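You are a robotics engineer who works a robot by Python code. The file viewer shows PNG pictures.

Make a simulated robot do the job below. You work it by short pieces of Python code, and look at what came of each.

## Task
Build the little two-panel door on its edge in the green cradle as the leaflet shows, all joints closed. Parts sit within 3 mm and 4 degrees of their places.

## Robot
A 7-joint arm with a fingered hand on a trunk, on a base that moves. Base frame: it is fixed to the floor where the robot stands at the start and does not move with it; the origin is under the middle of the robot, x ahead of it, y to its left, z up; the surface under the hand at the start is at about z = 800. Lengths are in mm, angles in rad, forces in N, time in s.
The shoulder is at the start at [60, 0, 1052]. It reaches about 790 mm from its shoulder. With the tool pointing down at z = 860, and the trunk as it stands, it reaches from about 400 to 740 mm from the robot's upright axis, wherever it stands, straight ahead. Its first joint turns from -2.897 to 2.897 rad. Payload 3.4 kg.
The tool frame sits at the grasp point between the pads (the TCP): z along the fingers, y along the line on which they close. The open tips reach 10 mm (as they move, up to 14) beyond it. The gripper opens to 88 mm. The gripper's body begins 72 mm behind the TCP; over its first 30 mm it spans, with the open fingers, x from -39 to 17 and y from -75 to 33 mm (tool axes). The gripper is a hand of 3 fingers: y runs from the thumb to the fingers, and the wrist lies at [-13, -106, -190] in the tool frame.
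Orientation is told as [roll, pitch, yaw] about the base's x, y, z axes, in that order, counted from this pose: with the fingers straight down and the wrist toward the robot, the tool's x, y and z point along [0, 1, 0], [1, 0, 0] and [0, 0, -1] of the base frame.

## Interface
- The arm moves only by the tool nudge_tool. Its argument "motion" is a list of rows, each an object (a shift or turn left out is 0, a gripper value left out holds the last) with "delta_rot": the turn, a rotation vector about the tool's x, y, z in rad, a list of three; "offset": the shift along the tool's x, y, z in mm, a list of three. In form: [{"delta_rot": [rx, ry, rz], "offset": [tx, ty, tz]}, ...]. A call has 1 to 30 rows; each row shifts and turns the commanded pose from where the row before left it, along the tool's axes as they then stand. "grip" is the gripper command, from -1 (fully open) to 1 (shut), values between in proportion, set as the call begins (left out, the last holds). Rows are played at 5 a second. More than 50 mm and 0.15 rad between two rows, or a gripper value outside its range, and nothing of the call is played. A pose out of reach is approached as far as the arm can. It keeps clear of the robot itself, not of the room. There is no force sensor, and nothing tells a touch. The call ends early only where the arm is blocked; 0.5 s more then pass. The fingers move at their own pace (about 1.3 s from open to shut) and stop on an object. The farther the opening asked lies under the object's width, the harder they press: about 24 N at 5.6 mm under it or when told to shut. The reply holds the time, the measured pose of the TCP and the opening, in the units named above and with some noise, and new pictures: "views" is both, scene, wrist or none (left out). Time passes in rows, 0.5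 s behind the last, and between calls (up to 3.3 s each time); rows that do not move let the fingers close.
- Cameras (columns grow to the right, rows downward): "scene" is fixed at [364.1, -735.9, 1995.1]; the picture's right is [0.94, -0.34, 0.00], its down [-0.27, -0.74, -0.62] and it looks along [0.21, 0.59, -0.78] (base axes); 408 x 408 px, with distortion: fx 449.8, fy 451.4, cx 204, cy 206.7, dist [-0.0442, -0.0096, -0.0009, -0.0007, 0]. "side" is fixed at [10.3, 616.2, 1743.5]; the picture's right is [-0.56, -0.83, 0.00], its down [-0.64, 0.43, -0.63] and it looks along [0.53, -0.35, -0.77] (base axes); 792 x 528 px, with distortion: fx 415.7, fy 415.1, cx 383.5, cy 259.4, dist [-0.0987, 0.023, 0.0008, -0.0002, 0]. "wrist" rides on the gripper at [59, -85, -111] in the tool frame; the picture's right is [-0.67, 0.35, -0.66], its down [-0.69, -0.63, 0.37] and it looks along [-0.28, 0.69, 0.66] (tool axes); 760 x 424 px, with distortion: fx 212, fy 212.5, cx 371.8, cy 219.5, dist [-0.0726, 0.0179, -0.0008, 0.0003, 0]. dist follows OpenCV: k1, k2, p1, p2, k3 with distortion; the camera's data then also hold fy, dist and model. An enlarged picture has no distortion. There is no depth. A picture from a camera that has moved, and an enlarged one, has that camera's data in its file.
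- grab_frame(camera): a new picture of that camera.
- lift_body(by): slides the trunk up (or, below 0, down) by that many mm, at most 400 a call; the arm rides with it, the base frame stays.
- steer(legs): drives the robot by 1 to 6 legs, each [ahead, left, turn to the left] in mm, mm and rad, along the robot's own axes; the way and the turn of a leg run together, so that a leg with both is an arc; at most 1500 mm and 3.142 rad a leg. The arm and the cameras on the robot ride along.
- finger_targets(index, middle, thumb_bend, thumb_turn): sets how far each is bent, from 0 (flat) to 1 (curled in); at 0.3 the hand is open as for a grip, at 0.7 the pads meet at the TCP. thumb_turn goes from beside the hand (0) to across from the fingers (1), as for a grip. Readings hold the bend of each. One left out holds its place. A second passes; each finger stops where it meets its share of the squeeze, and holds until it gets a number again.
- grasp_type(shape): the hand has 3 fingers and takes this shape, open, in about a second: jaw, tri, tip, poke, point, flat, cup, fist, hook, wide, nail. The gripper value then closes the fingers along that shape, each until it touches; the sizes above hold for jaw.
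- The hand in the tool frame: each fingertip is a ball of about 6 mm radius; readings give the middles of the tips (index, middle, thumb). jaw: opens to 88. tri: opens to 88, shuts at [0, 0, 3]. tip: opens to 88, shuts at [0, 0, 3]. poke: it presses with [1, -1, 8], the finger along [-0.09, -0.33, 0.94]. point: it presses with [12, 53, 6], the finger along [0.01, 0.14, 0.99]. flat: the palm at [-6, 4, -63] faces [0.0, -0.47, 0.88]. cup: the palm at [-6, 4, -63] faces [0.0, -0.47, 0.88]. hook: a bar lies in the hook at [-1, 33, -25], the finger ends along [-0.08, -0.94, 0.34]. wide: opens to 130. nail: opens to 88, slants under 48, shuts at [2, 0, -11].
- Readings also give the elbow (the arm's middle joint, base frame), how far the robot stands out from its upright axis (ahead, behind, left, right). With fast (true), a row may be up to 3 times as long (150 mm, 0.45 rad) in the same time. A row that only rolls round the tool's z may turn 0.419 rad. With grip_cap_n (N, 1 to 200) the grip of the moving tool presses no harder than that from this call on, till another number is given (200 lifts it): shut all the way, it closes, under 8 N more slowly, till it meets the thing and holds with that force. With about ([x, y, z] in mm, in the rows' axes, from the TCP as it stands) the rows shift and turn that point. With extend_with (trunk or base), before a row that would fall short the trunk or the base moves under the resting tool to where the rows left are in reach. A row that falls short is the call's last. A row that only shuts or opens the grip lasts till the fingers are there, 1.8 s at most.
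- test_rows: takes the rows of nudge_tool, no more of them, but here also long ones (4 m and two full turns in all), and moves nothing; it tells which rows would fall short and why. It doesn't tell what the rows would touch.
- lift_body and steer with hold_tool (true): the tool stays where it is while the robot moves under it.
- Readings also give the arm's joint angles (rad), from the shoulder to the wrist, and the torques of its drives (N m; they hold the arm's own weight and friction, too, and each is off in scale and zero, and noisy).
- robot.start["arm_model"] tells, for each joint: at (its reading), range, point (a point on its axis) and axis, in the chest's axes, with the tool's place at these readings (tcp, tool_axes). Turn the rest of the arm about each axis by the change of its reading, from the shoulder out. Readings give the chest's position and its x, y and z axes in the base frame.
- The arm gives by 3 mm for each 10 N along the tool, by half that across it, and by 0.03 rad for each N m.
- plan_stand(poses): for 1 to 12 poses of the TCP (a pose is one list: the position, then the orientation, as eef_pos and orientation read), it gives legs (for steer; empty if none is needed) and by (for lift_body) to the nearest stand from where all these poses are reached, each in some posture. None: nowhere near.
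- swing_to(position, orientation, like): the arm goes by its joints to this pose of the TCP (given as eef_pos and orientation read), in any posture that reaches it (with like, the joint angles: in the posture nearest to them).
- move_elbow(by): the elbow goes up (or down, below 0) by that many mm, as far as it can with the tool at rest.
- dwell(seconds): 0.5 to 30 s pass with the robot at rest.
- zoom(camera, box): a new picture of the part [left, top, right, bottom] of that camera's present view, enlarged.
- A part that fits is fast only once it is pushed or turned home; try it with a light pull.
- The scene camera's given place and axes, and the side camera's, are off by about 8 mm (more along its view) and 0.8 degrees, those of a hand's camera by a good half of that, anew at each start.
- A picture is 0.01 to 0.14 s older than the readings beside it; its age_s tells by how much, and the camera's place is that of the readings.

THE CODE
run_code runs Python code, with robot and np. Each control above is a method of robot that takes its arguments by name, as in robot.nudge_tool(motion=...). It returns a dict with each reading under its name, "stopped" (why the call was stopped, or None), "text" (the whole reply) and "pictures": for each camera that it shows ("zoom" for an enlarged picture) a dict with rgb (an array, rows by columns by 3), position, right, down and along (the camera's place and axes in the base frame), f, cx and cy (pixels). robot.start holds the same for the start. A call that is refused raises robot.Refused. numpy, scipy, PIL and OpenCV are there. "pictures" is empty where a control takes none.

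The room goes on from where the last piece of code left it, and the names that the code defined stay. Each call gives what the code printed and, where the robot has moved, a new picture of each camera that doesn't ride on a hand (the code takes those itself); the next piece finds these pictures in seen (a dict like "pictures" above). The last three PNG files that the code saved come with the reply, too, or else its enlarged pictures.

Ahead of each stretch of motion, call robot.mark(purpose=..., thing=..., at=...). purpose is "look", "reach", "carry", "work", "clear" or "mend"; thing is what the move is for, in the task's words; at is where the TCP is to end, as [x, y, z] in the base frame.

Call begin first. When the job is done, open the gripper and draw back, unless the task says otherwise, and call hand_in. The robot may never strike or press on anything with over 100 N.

Request:
begin()

```text
The code runs in /workdir/runs/start0.
t: 0.0
eef_pos: [296.0, 359.4, 1142.2]
orientation: [-0.001, -0.001, 0.0]
width: 87.7
shape: jaw
bend: [0.3, 0.3, 0.3, 0.97]
fingertips: [[5.5, 49.7, 1.6], [-8.8, 49.8, 3.1], [-0.2, -50.1, 0.5]]
joint angles: [-1.26, 0.094, -0.054, 1.508, -0.613, 1.33, 1.293]
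joint torques: [-0.04, -7.96, -0.24, -5.77, -0.42, -0.16, 0.03]
elbow: [77.0, 54.2, 1310.4]
trunk travel left (down, up): [-525.0, 65.0]
robot x, y, heading: [0.0, 0.5, 0.002]
stands out: [359.0, 245.0, 438.0, 236.0]
chest position: [-1.0, 0.8, 1051.9]
chest axes: [[1.0, 0.0, 0.0007], [0.0, 1.0, -0.0011], [-0.0007, 0.0011, 1.0]]
at 0 s; pictures: scene, side
```

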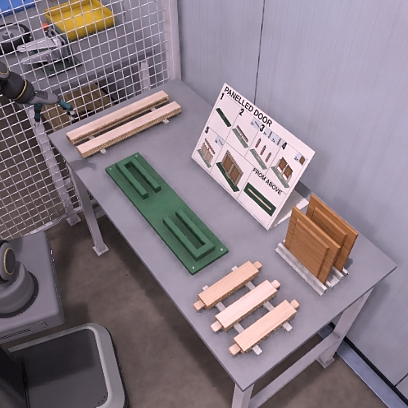

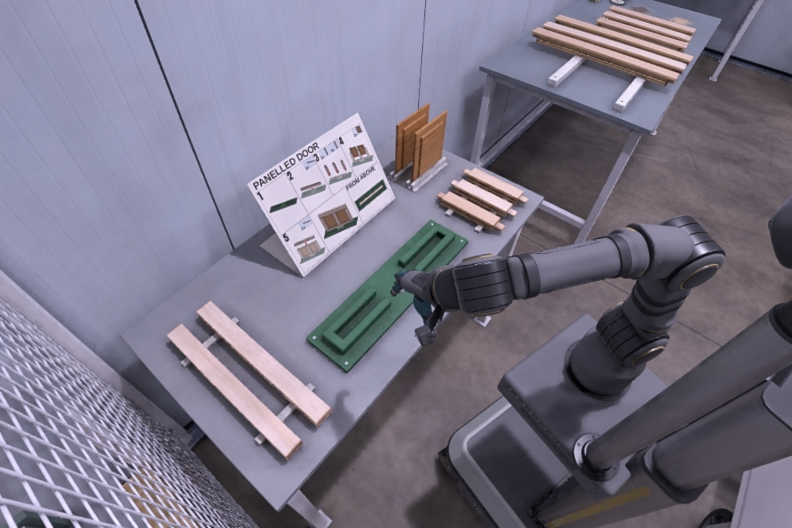

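```python
from PIL import Image
import cv2
print(robot.start.keys())
print(robot.start['arm_model'])
def save(p,name):
    Image.fromarray(np.asarray(p['rgb']).astype(np.uint8)).save(name)
z=robot.zoom(camera='scene',box=[185,75,320,235]); save(z['pictures']['zoom'],'a.png')
print({k:v for k,v in z['pictures']['zoom'].items() if k!='rgb'}, z['pictures']['zoom']['rgb'].shape)
z=robot.zoom(camera='side',box=[240,105,410,285]); save(z['pictures']['zoom'],'b.png')
print({k:v for k,v in z['pictures']['zoom'].items() if k!='rgb'}, z['pictures']['zoom']['rgb'].shape)
print(z['text'])
```

```text
dict_keys(['stopped', 'text', 't', 'eef_pos', 'orientation', 'width', 'shape', 'bend', 'fingertips', 'joint angles', 'joint torques', 'elbow', 'trunk travel left (down, up)', 'robot x, y, heading', 'stands out', 'chest position', 'chest axes', 'pictures', 'arm_model'])
{'at': [-1.26083, 0.0946, -0.05411, 1.50744, -0.61244, 1.32959, 1.29416], 'range': [[-2.86234, 2.86234], [-1.46608, 2.05949], [-2.56563, 2.56563], [0.03491, 2.56563], [-2.86234, 2.86234], [-2.00713, 2.00713], [-3.00197, 3.00197]], 'point': [[60.6, -1.0, -153.2], [60.7, -1.1, 0.3], [63.0, 5.8, 78.1], [80.5, 53.9, 256.3], [116.1, 147.8, 287.5], [191.3, 345.1, 281.1], [233.4, 345.1, 225.2]], 'axis': [[-0.0007, 0.0011, -1.0], [-0.9524, 0.305, 0.001], [0.0295, 0.089, 0.9956], [-0.9346, 0.3558, -0.0041], [0.3558, 0.9341, -0.0304], [-0.7687, 0.2739, -0.578], [0.6012, 0.0008, -0.7991]], 'slides': [False, False, False, False, False, False, False], 'tcp': [297.0, 357.9, 91.2], 'tool_axes': [[0.0002, 1.0, 0.0011], [1.0, -0.0002, -0.0008], [-0.0008, 0.0011, -1.0]]}
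{'position': array([ 364.1, -735.9, 1995.1]), 'right': array([ 0.9408, -0.339 ,  0.    ]), 'down': array([-0.2651, -0.7358, -0.6231]), 'along': array([ 0.2112,  0.5862, -0.7821]), 'f': 1143.8, 'cx': 79.5, 'cy': 335.8, 'age_s': 0.101} (408, 408, 3)
{'position': array([  10.3,  616.2, 1743.5]), 'right': array([-0.5556, -0.8314,  0.    ]), 'down': array([-0.6437,  0.4302, -0.6329]), 'along': array([ 0.5262, -0.3517, -0.7742]), 'f': 1179.1, 'cx': 566.5, 'cy': 450.1, 'age_s': 0.093} (524, 792, 3)
2.84 times; it has an f, cx and cy of its own
at 0 s; pictures: a.png, b.png
```

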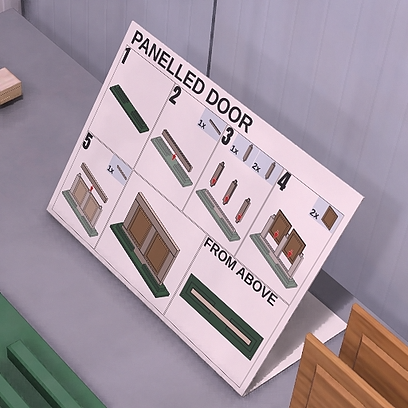

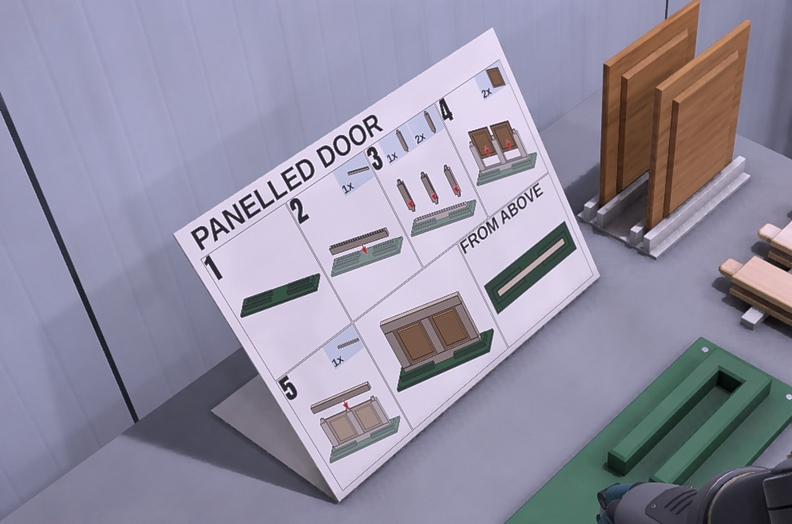

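```python
def zm(cam,box,name,scale=1):
    z=robot.zoom(camera=cam,box=box); p=z['pictures']['zoom']
    im=np.asarray(p['rgb']).astype(np.uint8)
    if scale!=1: im=cv2.resize(im,None,fx=scale,fy=scale,interpolation=cv2.INTER_CUBIC)
    Image.fromarray(im).save(name)
    return p
zm('side',[290,125,380,205],'a.png',1.5)
zm('side',[275,190,365,270],'b.png',1.5)
zm('scene',[222,112,292,182],'c.png',2.5)
```

```text
at 0 s; pictures: a.png, b.png, c.png
```

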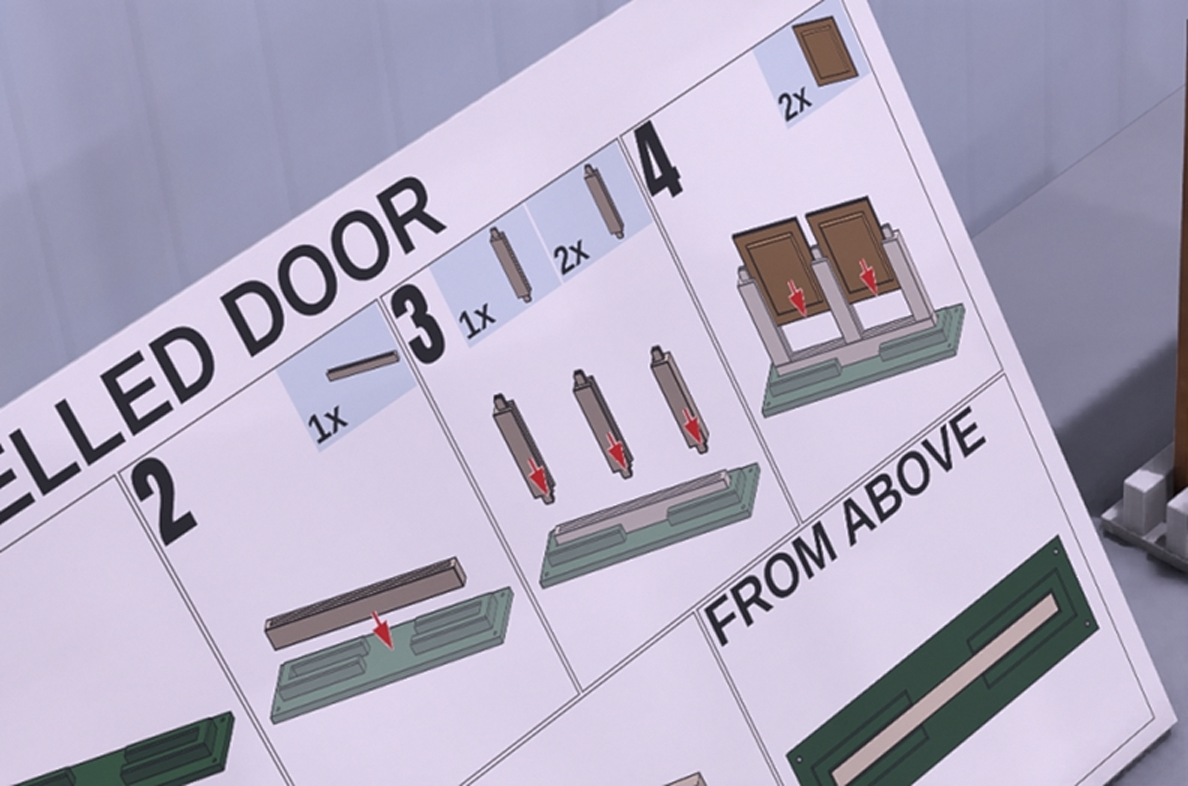

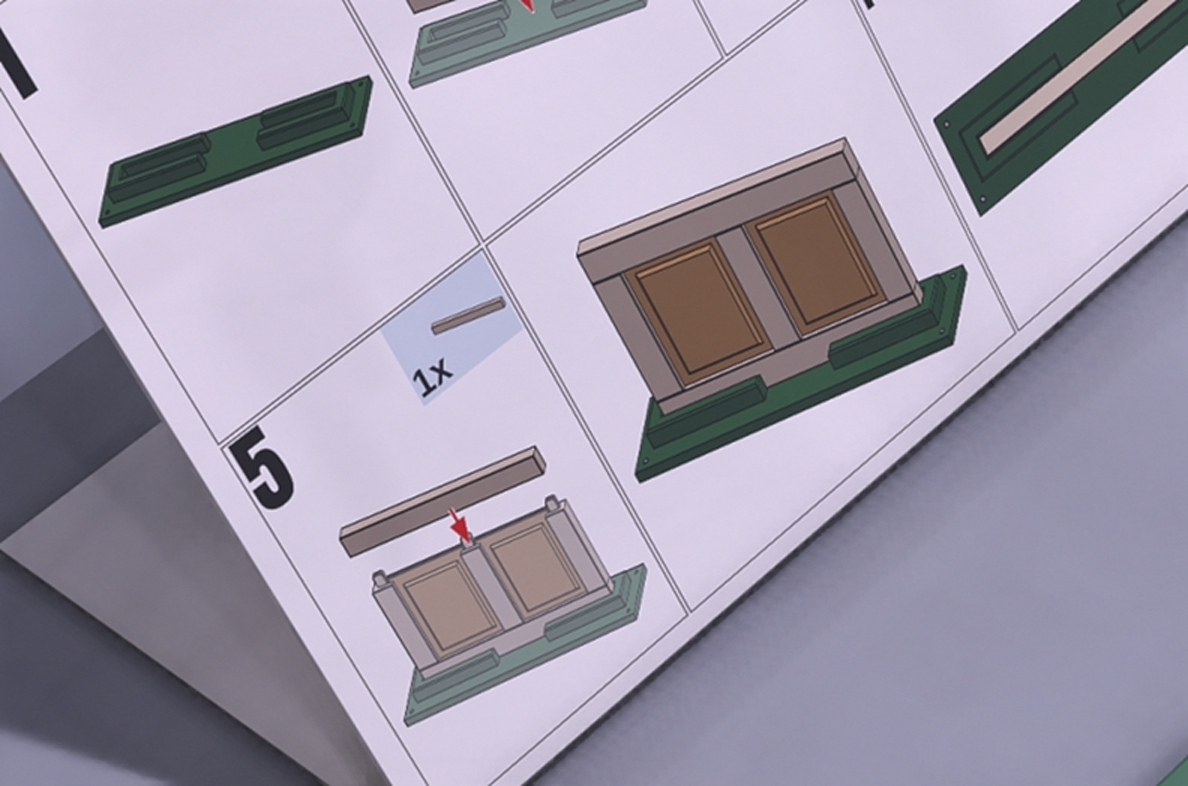

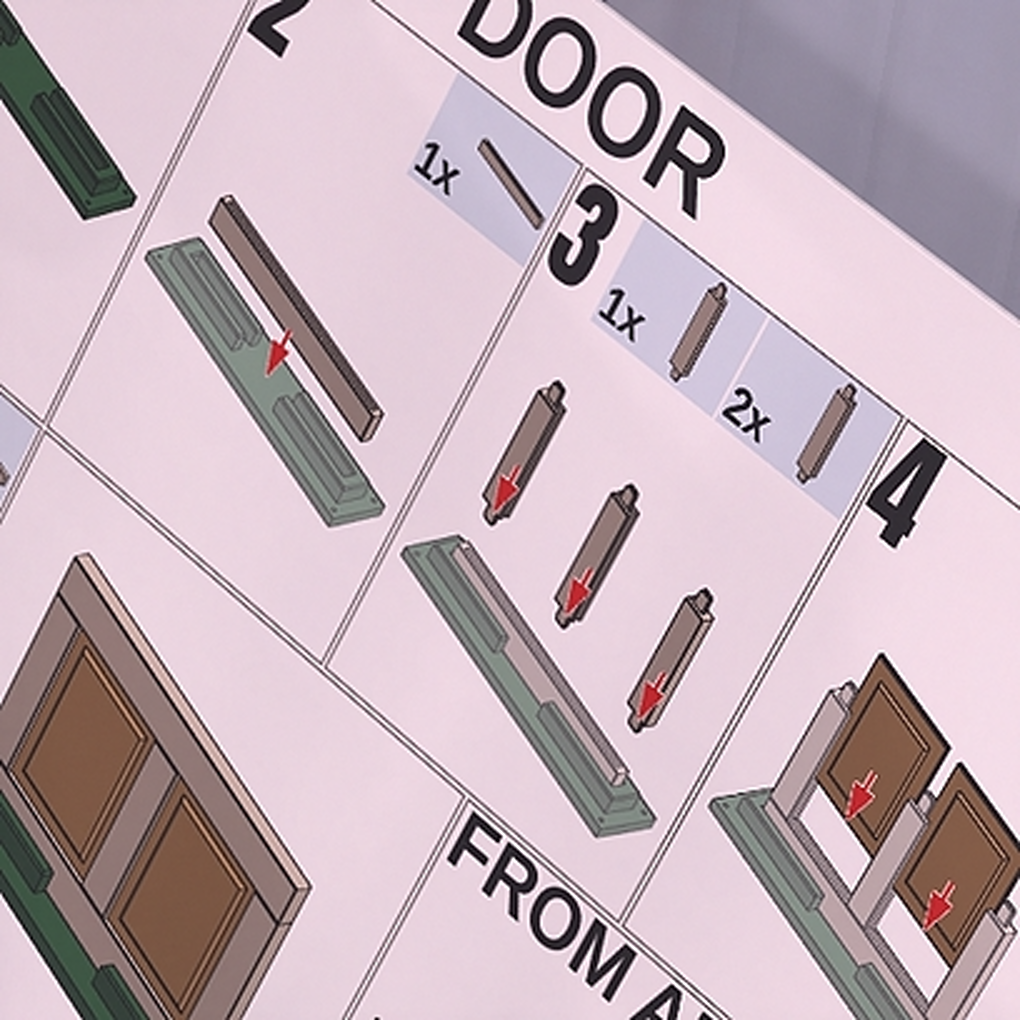

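```python
P={}
P['sc_rails']=zm('scene',[188,250,308,370],'a.png',2.5)
P['sd_rails']=zm('side',[425,160,535,240],'b.png',1.5)
P['sc_stiles']=zm('scene',[60,60,190,190],'c.png',2.5)
```

```text
at 0 s; pictures: a.png, b.png, c.png
```

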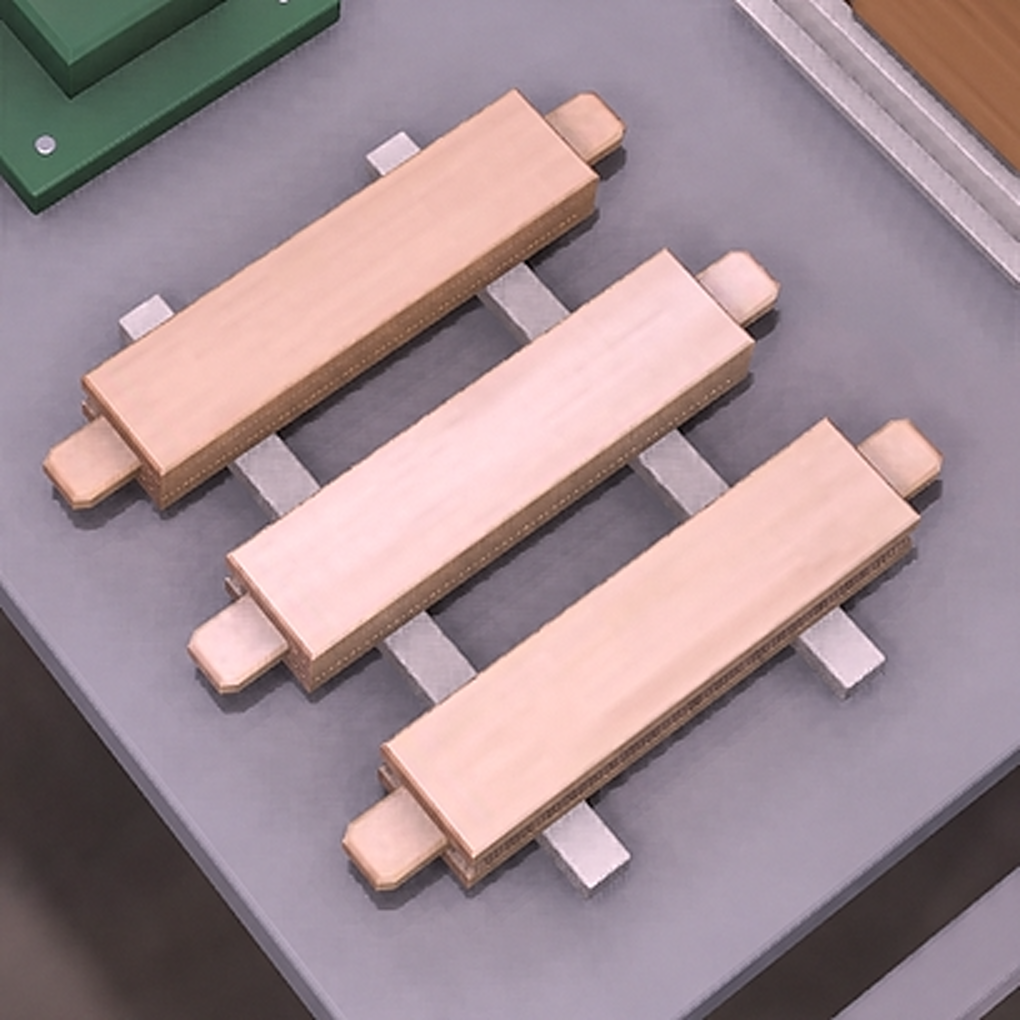

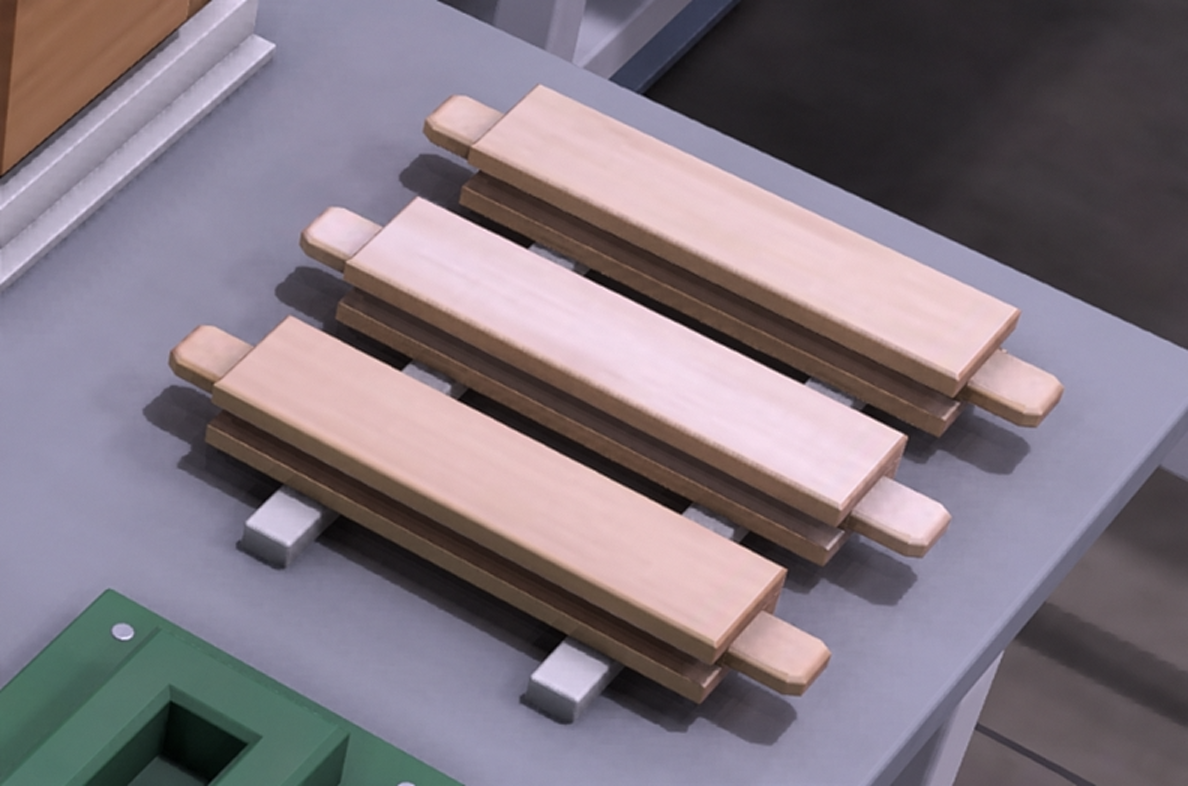

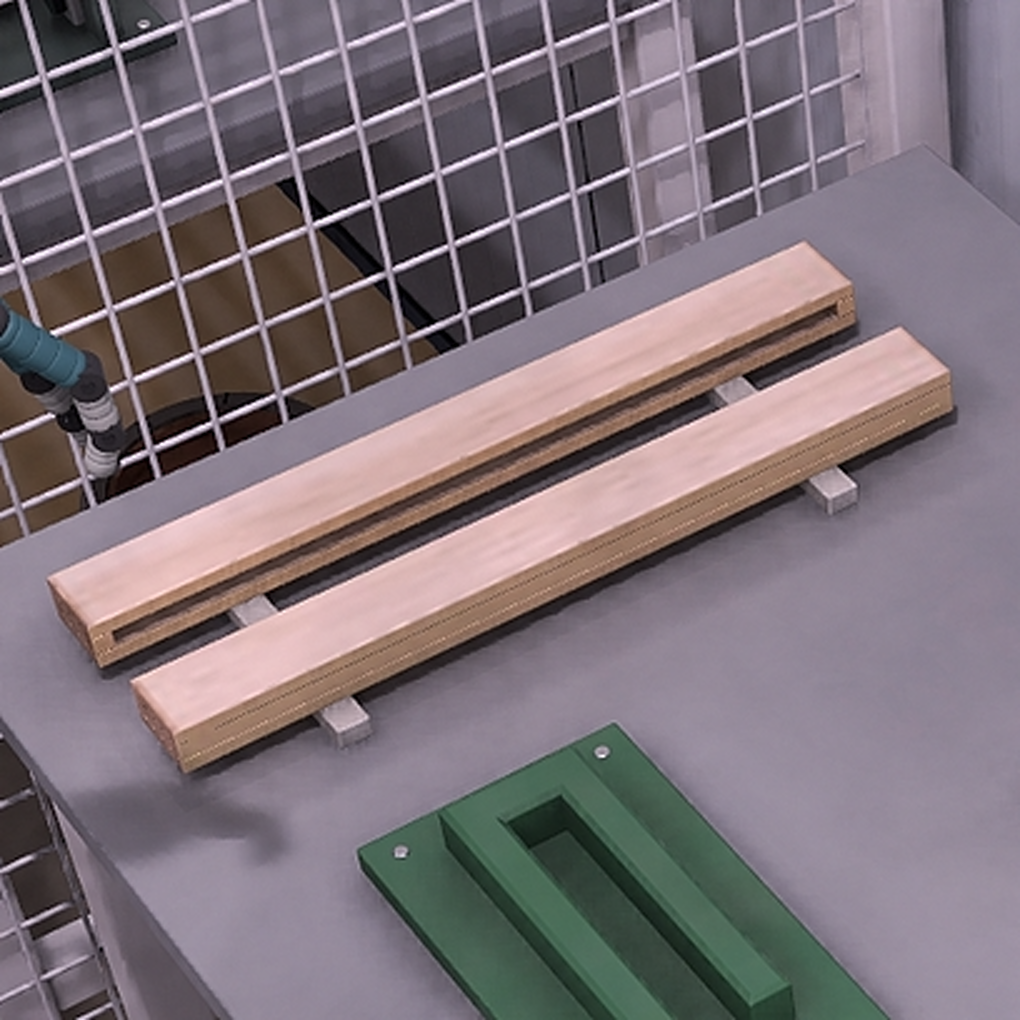

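```python
P['sd_stiles']=zm('side',[155,295,345,465],'a.png',1.5)
P['sd_cradle']=zm('side',[295,210,475,380],'b.png',1.5)
P['sc_cradle']=zm('scene',[100,145,235,280],'c.png',2.5)
```

```text
at 0 s; pictures: a.png, b.png, c.png
```

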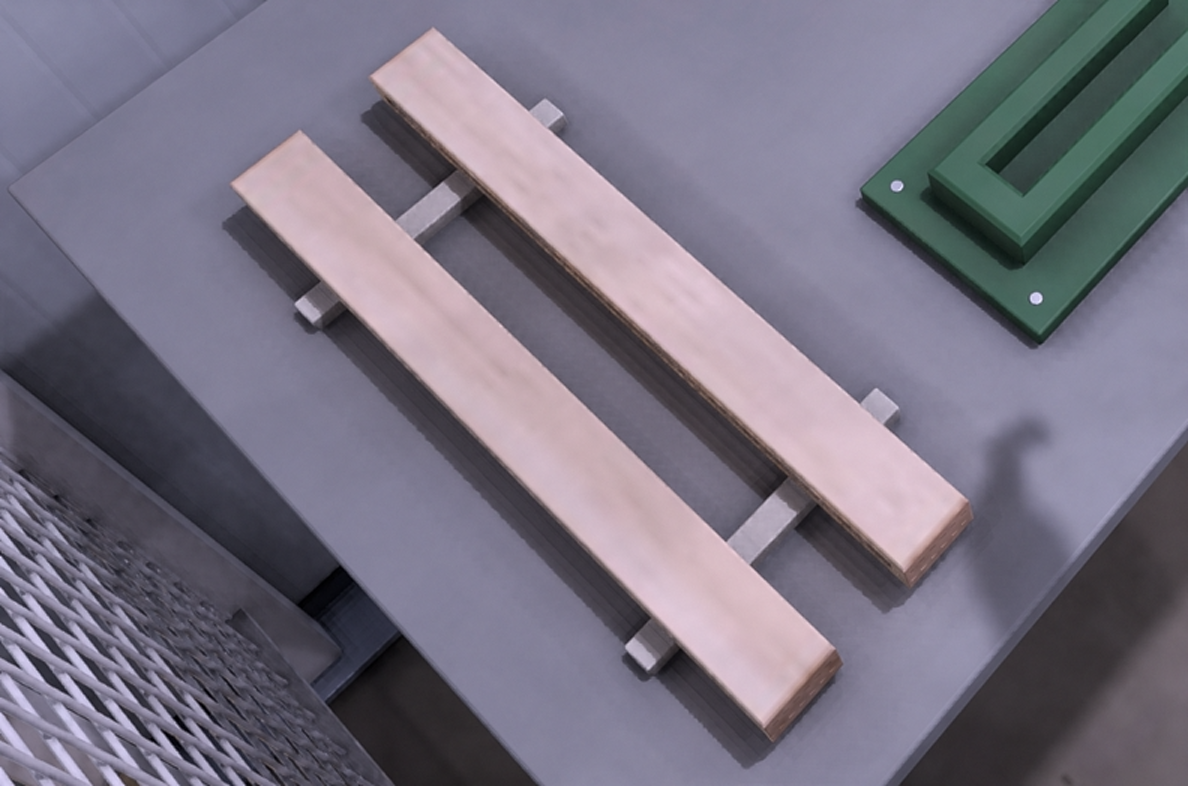

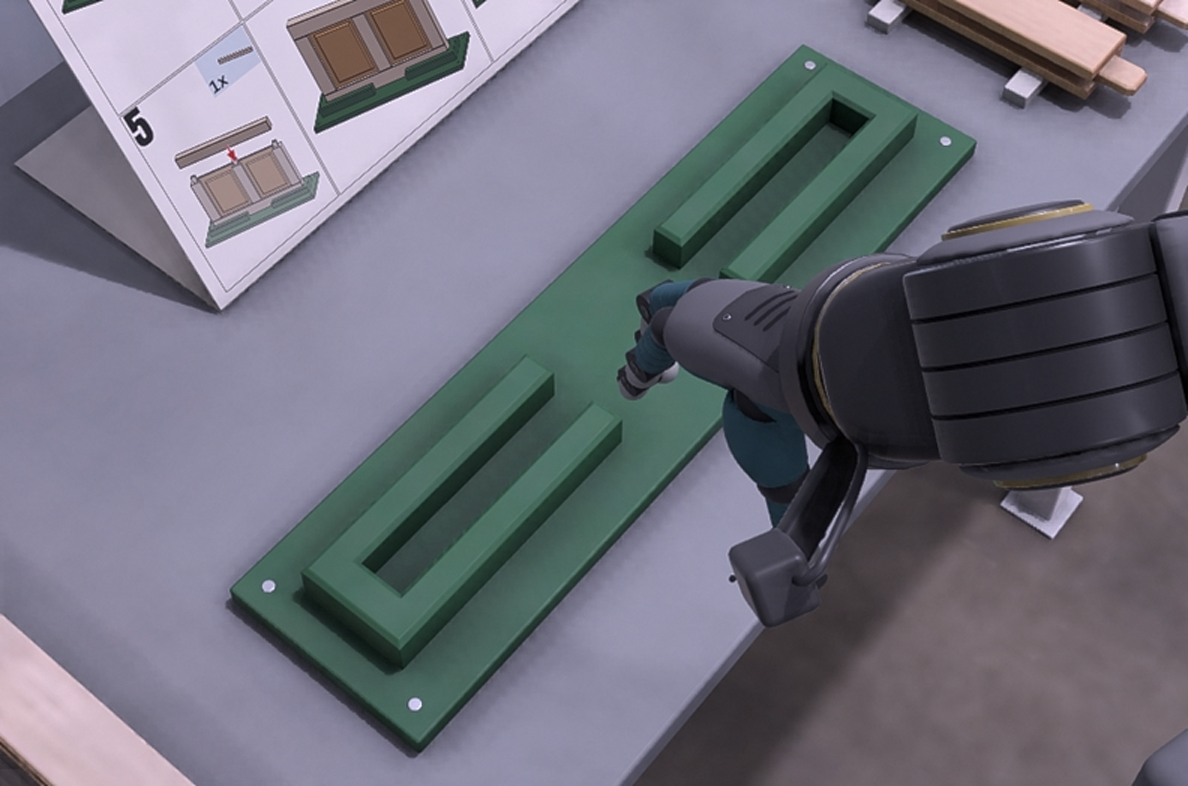

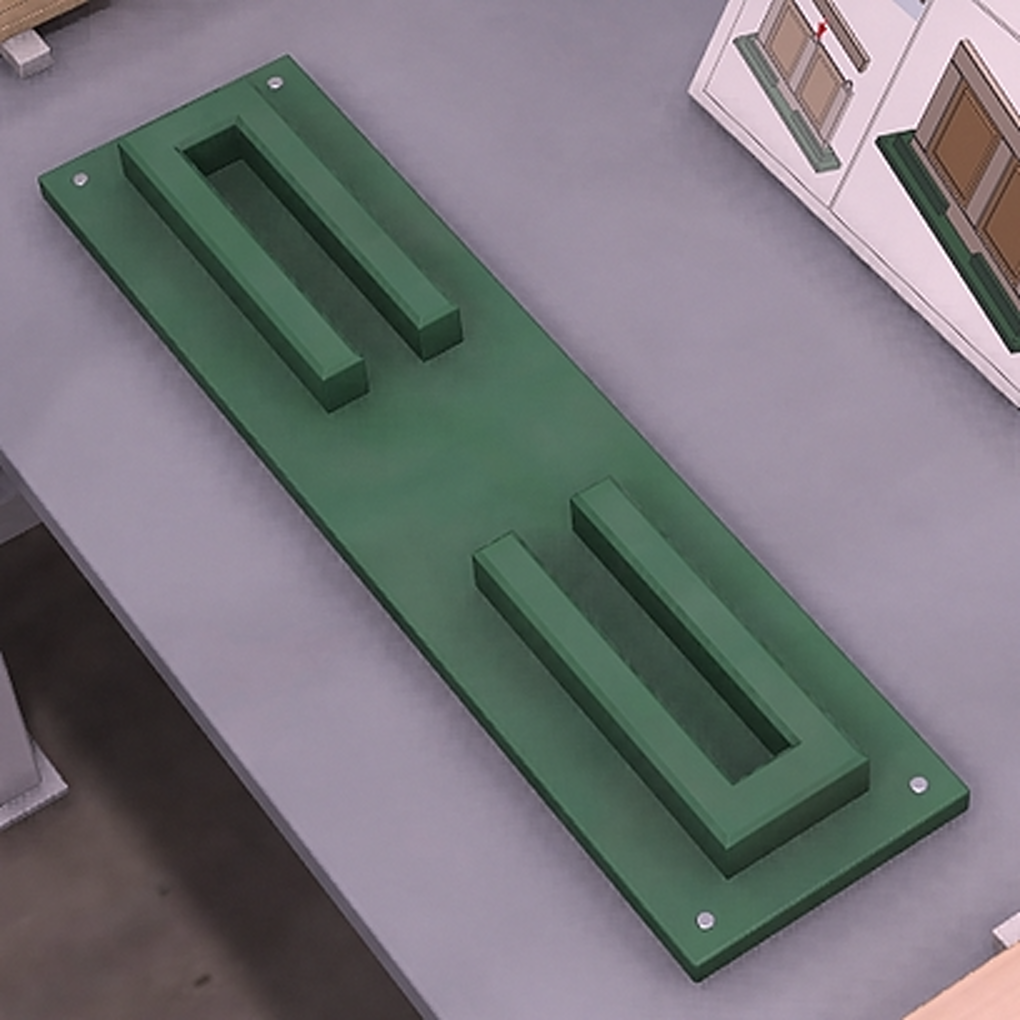

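```python
P['sd_panels']=zm('side',[375,95,465,200],'a.png',1.5)
P['sc_panels']=zm('scene',[265,185,375,300],'b.png',2.5)
w=robot.grab_frame(camera='wrist'); pw=w['pictures']['wrist']; P['w0']=pw
Image.fromarray(cv2.resize(pw['rgb'],None,fx=2,fy=2,interpolation=cv2.INTER_CUBIC)).save('c.png')
print({k:v for k,v in pw.items() if k!='rgb'})
print({k:v for k,v in robot.start['pictures']['scene'].items() if k!='rgb'})
print({k:v for k,v in robot.start['pictures']['side'].items() if k!='rgb'})
```

```text
{'position': array([ 211.2,  418.6, 1252.8]), 'right': array([ 0.3483, -0.6694,  0.6563]), 'down': array([-0.63  , -0.6855, -0.3648]), 'along': array([ 0.6942, -0.2863, -0.6604]), 'f': 212.0, 'cx': 371.8, 'cy': 219.5, 'fy': 212.5, 'dist': array([-0.0726,  0.0179, -0.0008,  0.0003,  0.    ]), 'model': 'radial', 'age_s': 0.038}
{'position': array([ 364.1, -735.9, 1995.1]), 'right': array([ 0.9408, -0.339 ,  0.    ]), 'down': array([-0.2651, -0.7358, -0.6231]), 'along': array([ 0.2112,  0.5862, -0.7821]), 'f': 449.8, 'cx': 204.0, 'cy': 206.7, 'fy': 451.4, 'dist': array([-0.0442, -0.0096, -0.0009, -0.0007,  0.    ]), 'model': 'radial', 'age_s': 0.101}
{'position': array([  10.3,  616.2, 1743.5]), 'right': array([-0.5556, -0.8314,  0.    ]), 'down': array([-0.6437,  0.4302, -0.6329]), 'along': array([ 0.5262, -0.3517, -0.7742]), 'f': 415.7, 'cx': 383.5, 'cy': 259.4, 'fy': 415.1, 'dist': array([-0.0987,  0.023 ,  0.0008, -0.0002,  0.    ]), 'model': 'radial', 'age_s': 0.093}
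at 0 s; pictures: a.png, b.png, c.png
```

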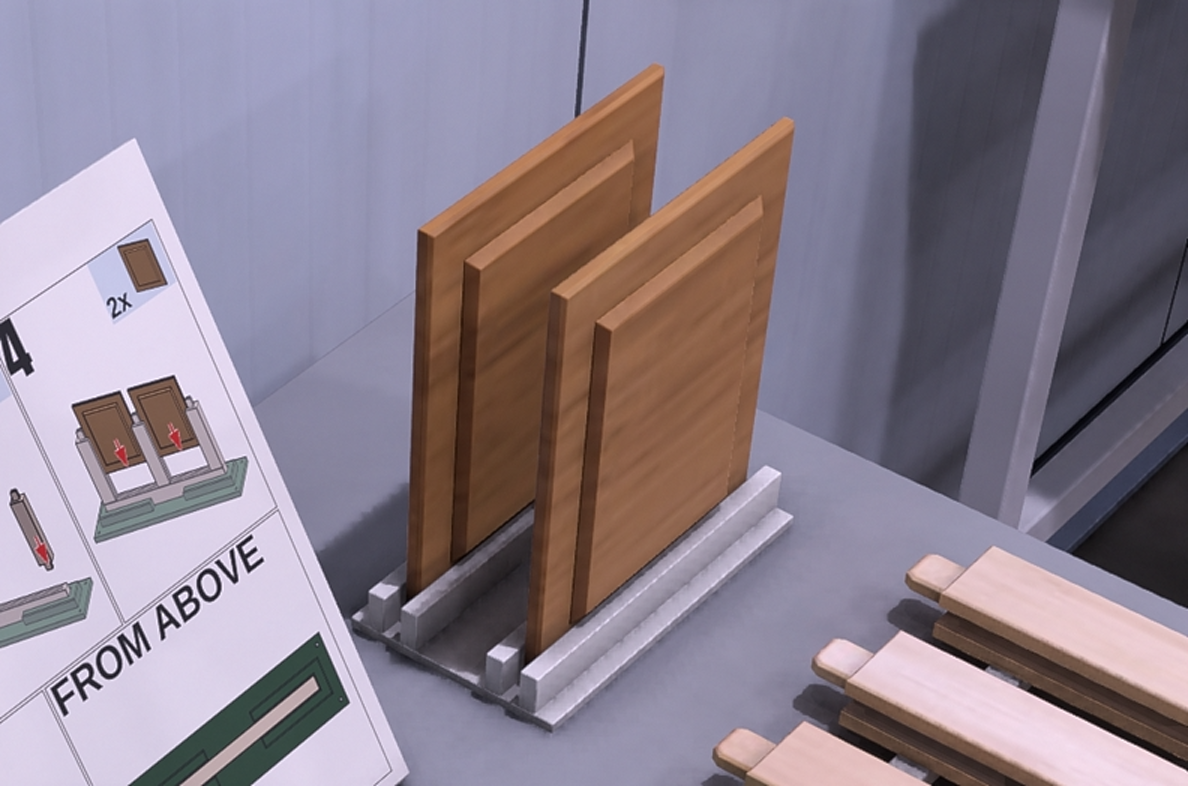

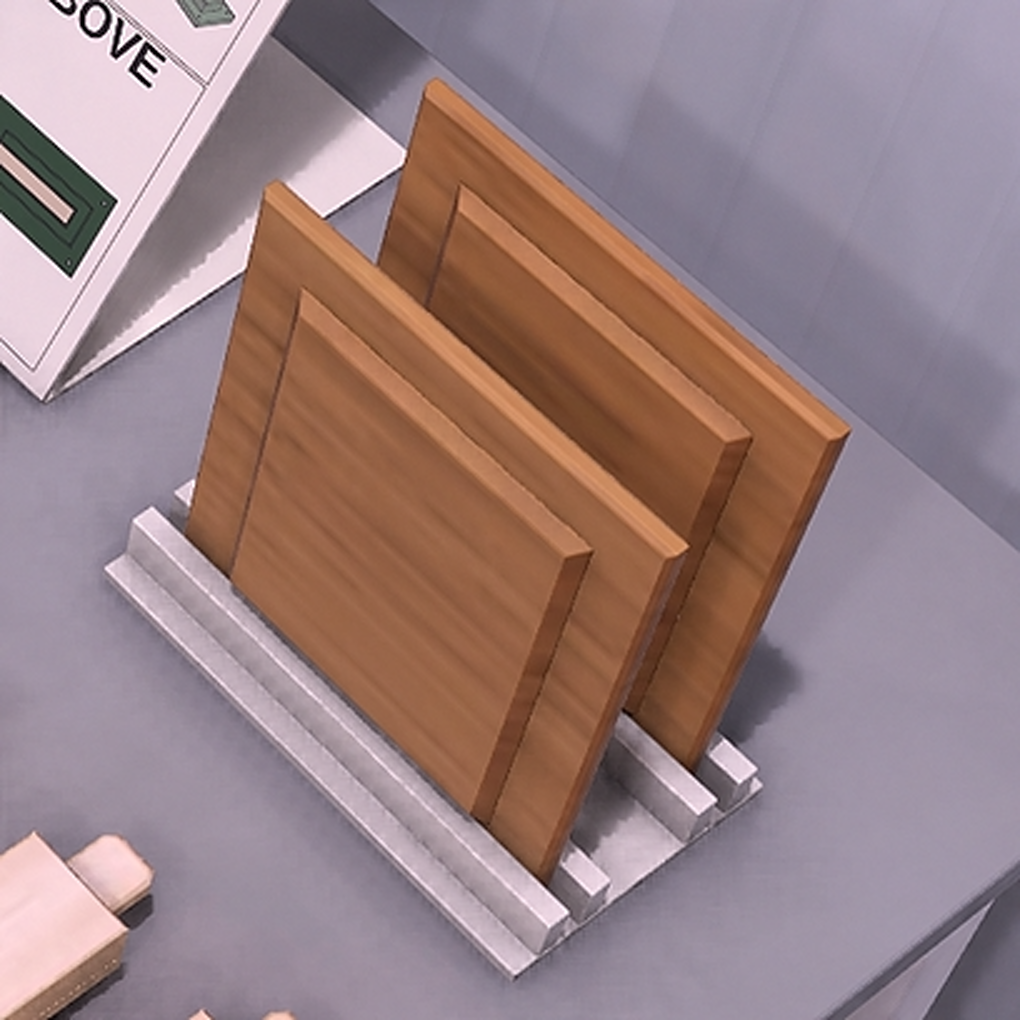

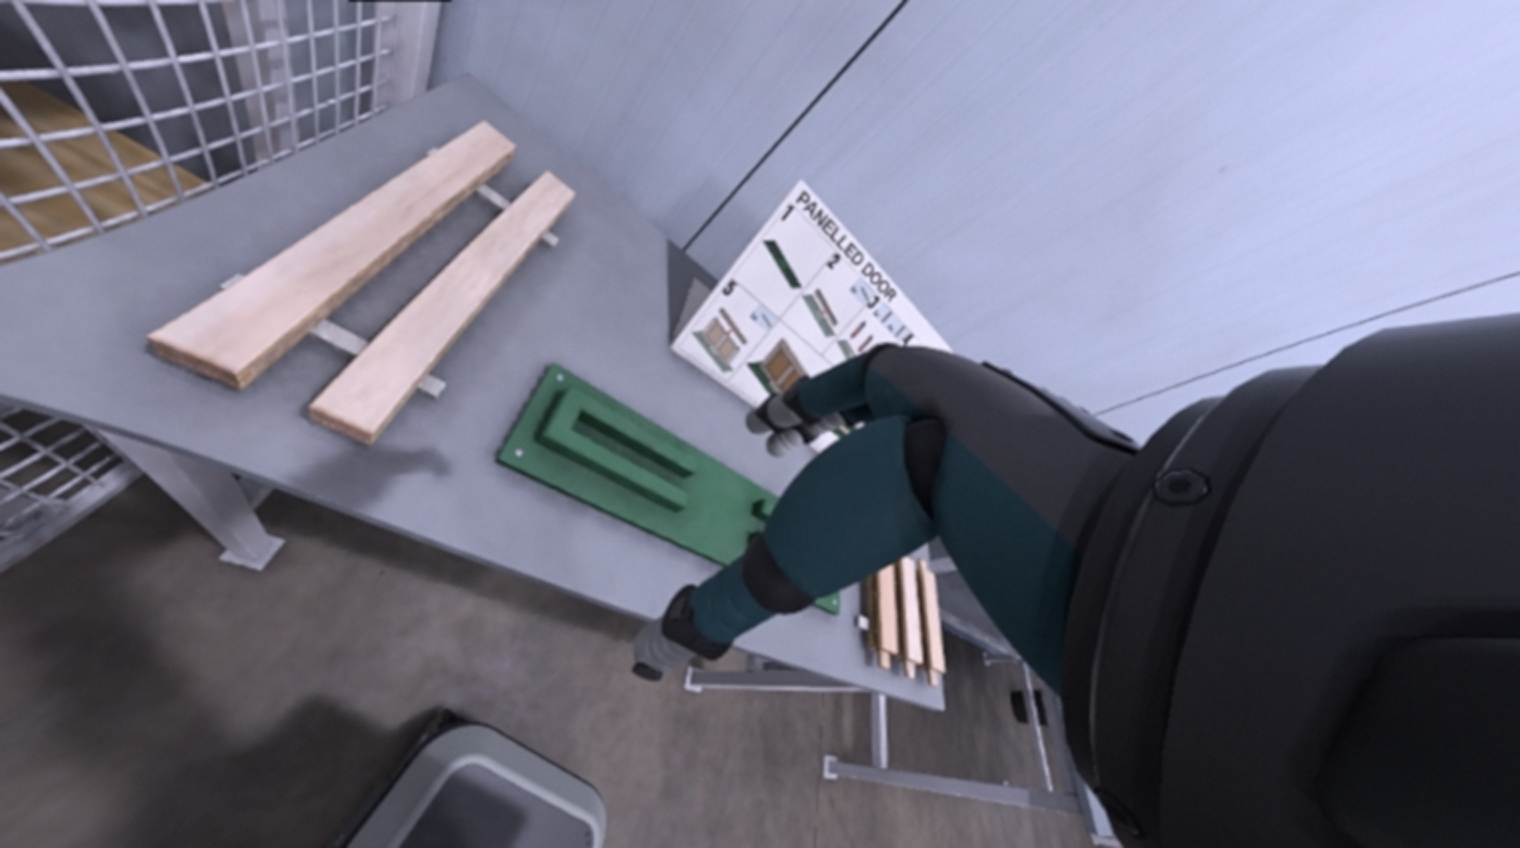

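```python
from scipy.spatial.transform import Rotation as Rot
from scipy.optimize import least_squares
np.set_printoptions(precision=2,suppress=True,linewidth=160)
def camR(p):
    R=np.array([p['right'],p['down'],p['along']],float).T
    u,s,vt=np.linalg.svd(R); return u@vt
def nrm(p,uv,scale=1):
    u=(uv[0]+.5)/scale-.5; v=(uv[1]+.5)/scale-.5
    if 'dist' in p:
        K=np.array([[p['f'],0,p['cx']],[0,p['fy'],p['cy']],[0,0,1]])
        return cv2.undistortPointsIter(np.array([[[u,v]]],float),K,np.array(p['dist']),None,None,(3,100,1e-9))[0,0]
    return np.array([(u-p['cx'])/p['f'],(v-p['cy'])/p['f']])
def ray(p,uv,scale=1):
    n=nrm(p,uv,scale); d=camR(p)@np.array([n[0],n[1],1]); return np.array(p['position'],float),d/np.linalg.norm(d)
def tri(rays):
    A=np.zeros((3,3));b=np.zeros(3)
    for o,d in rays:
        M=np.eye(3)-np.outer(d,d);A+=M;b+=M@o
    x=np.linalg.solve(A,b)
    return x,[round(float(np.linalg.norm(np.cross(x-o,d))),1) for o,d in rays]
S={'sc':2.5,'sd':1.5}
pts={
 'scrFL':[('sc_cradle',(275,83)),('sd_cradle',(268,586))],
 'scrNL':[('sc_cradle',(80,179)),('sd_cradle',(415,704))],
 'scrFR':[('sc_cradle',(918,784)),('sd_cradle',(809,65))],
 'scrNR':[('sc_cradle',(705,920)),('sd_cradle',(945,141))],
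 'slotFL':[('sc_cradle',(237,124)),('sd_cradle',(360,562))],
 'slotNL':[('sc_cradle',(183,151)),('sd_cradle',(401,596))],
 'slotFR':[('sc_cradle',(796,744)),('sd_cradle',(833,96))],
 'slotNR':[('sc_cradle',(733,784)),('sd_cradle',(870,119))],
 'sA_nr':[('sc_stiles',(176,733)),('sd_stiles',(969,503))],
 'sA_nl':[('sc_stiles',(132,680)),('sd_stiles',(904,570))],
 'sA_fr':[('sc_stiles',(949,372)),('sd_stiles',(433,28))],
 'sA_fl':[('sc_stiles',(901,326)),('sd_stiles',(371,77))],
 'sB_nr':[('sc_stiles',(90,627)),('sd_stiles',(839,652))],
 'sB_nl':[('sc_stiles',(48,578)),('sd_stiles',(763,727))],
 'sB_fr':[('sc_stiles',(852,284)),('sd_stiles',(301,131))],
 'sB_fl':[('sc_stiles',(805,241)),('sd_stiles',(231,184))],
 'r1_nl':[('sc_rails',(82,380)),('sd_rails',(716,648))],
 'r1_nr':[('sc_rails',(161,476)),('sd_rails',(785,569))],
 'r1_fl':[('sc_rails',(515,89)),('sd_rails',(214,386))],
 'r1_fr':[('sc_rails',(598,177)),('sd_rails',(290,316))],
 'r2_nl':[('sc_rails',(228,556)),('sd_rails',(841,510))],
 'r2_nr':[('sc_rails',(311,659)),('sd_rails',(906,437))],
 'r2_fl':[('sc_rails',(666,249)),('sd_rails',(346,262))],
 'r2_fr':[('sc_rails',(754,342)),('sd_rails',(418,197))],
 'r3_nl':[('sc_rails',(382,748)),('sd_rails',(957,379))],
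 'r3_nr':[('sc_rails',(471,858)),('sd_rails',(1020,311))],
 'r3_fl':[('sc_rails',(827,419)),('sd_rails',(471,148))],
 'r3_fr':[('sc_rails',(919,518)),('sd_rails',(539,85))],
 'p1_l':[('sc_panels',(272,184)),('sd_panels',(560,293))],
 'p1_r':[('sc_panels',(679,551)),('sd_panels',(787,120))],
 'p2_l':[('sc_panels',(433,83)),('sd_panels',(426,233))],
 'p2_r':[('sc_panels',(842,433)),('sd_panels',(657,67))],
}
X={}
for k,o in pts.items():
    x,e=tri([ray(P[n],uv,S[n[:2]]) for n,uv in o]); X[k]=x; print(k,x,e)
```

```text
scrFL [533.41 477.47 799.09] [2.9, 2.9]
scrNL [427.79 445.32 799.11] [2.5, 2.5]
scrFR [682.85 -19.03 801.82] [2.4, 2.4]
scrNR [577.38 -51.15 801.64] [2.3, 2.3]
slotFL [505.65 432.32 822.85] [2.6, 2.6]
slotNL [476.48 424.05 821.82] [1.9, 1.9]
slotFR [635.22   1.59 825.89] [1.6, 1.6]
slotNR [605.41  -6.77 824.42] [2.6, 2.6]
sA_nr [342.15 534.53 820.89] [1.1, 1.1]
sA_nl [329.68 577.3  821.79] [2.1, 2.1]
sA_fr [771.14 664.38 822.81] [3.9, 3.9]
sA_fl [757.81 706.82 823.78] [3.0, 3.0]
sB_nr [315.17 621.99 820.16] [0.4, 0.4]
sB_nl [303.14 666.34 819.5 ] [2.4, 2.4]
sB_fr [744.84 752.27 821.94] [3.5, 3.5]
sB_fl [731.53 795.44 822.74] [3.5, 3.5]
r1_nl [ 555.05 -157.06  824.98] [2.4, 2.4]
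r1_nr [ 568.29 -199.92  825.53] [2.6, 2.6]
r1_fl [ 740.09 -100.59  825.38] [2.1, 2.1]
r1_fr [ 753.09 -144.35  825.7 ] [2.0, 2.0]
r2_nl [ 578.78 -234.66  825.35] [2.0, 2.0]
r2_nr [ 591.67 -277.4   825.55] [2.2, 2.2]
r2_fl [ 763.91 -178.7   825.5 ] [2.2, 2.2]
r2_fr [ 776.77 -222.26  825.7 ] [1.9, 1.9]
r3_nl [ 602.5  -312.76  825.16] [2.6, 2.6]
r3_nr [ 615.13 -355.63  825.42] [2.4, 2.4]
r3_fl [ 787.71 -256.67  824.75] [1.8, 1.8]
r3_fr [ 800.19 -300.08  825.62] [1.9, 1.9]
p1_l [ 870.11  -78.55 1009.11] [1.2, 1.2]
p1_r [ 921.44 -243.88 1008.01] [1.8, 1.8]
p2_l [ 938.93  -57.98 1008.29] [1.1, 1.1]
p2_r [ 989.97 -223.17 1007.73] [1.5, 1.5]
at 0 s; pictures: none, as the robot has not moved
```

```python
import time
BASE={'scene':dict(robot.start['pictures']['scene']),'side':dict(robot.start['pictures']['side']),'wrist':dict(P['w0'])}
SZ={'scene':(408,408),'side':(792,528),'wrist':(760,424)}
def mosaic(cam,box,mag=6):
    W,H=SZ[cam]; tw,th=W/mag,H/mag
    l,t,r,b=box
    nx=max(1,int(np.ceil((r-l-tw*0.15)/(tw*0.85)))); ny=max(1,int(np.ceil((b-t-th*0.15)/(th*0.85))))
    xs=np.linspace(l,r-tw,nx) if nx>1 else [(l+r-tw)/2]; ys=np.linspace(t,b-th,ny) if ny>1 else [(t+b-th)/2]
    tiles=[]
    for y in ys:
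        for x in xs:
            x=min(max(x,0),W-tw); y=min(max(y,0),H-th)
            bx=[int(round(x)),int(round(y)),int(round(x))+int(round(tw)),int(round(y))+int(round(th))]
            bx[2]=min(bx[2],W);bx[3]=min(bx[3],H)
            tiles.append(robot.zoom(camera=cam,box=bx)['pictures']['zoom'])
    f=BASE[cam]['f']*mag
    x0=min(-p['cx']/p['f'] for p in tiles); y0=min(-p['cy']/p['f'] for p in tiles)
    x1=max((p['rgb'].shape[1]-1-p['cx'])/p['f'] for p in tiles); y1=max((p['rgb'].shape[0]-1-p['cy'])/p['f'] for p in tiles)
    w=int((x1-x0)*f)+1;h=int((y1-y0)*f)+1; cx=-x0*f; cy=-y0*f
    acc=np.zeros((h,w,3),np.float32); wt=np.zeros((h,w),np.float32)
    for p in tiles:
        s=f/p['f']; M=np.array([[s,0,cx-s*p['cx']],[0,s,cy-s*p['cy']]])
        hh,ww=p['rgb'].shape[:2]
        m=np.minimum.outer(np.minimum(np.arange(hh),np.arange(hh)[::-1]),np.minimum(np.arange(ww),np.arange(ww)[::-1])).astype(np.float32); m=np.minimum(m,40)**2+1e-3
        m=cv2.warpAffine(m,M,(w,h),flags=cv2.INTER_NEAREST)
        acc+=cv2.warpAffine(p['rgb'].astype(np.float32),M,(w,h),flags=cv2.INTER_CUBIC,borderMode=cv2.BORDER_REPLICATE)*m[...,None]; wt+=m
    out=dict(tiles[0]); out.update(rgb=np.clip(acc/np.maximum(wt,1e-6)[...,None],0,255).astype(np.uint8),f=f,cx=cx,cy=cy,cam=cam)
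    for k in ('position','right','down','along'): out[k]=np.mean([p[k] for p in tiles],0)
    return out
t0=time.time()
M={}
M['sc0']=mosaic('scene',[0,55,400,400]); print(time.time()-t0,M['sc0']['rgb'].shape)
M['sd0']=mosaic('side',[115,90,560,520]); print(time.time()-t0,M['sd0']['rgb'].shape)
Image.fromarray(M['sc0']['rgb']).resize((1200,int(1200*M['sc0']['rgb'].shape[0]/M['sc0']['rgb'].shape[1]))).save('a.png')
Image.fromarray(M['sd0']['rgb']).resize((1200,int(1200*M['sd0']['rgb'].shape[0]/M['sd0']['rgb'].shape[1]))).save('b.png')
```

```text
55.325196981430054 (2103, 2448, 3)
111.86055493354797 (2762, 2901, 3)
at 0 s; pictures: a.png, b.png
```

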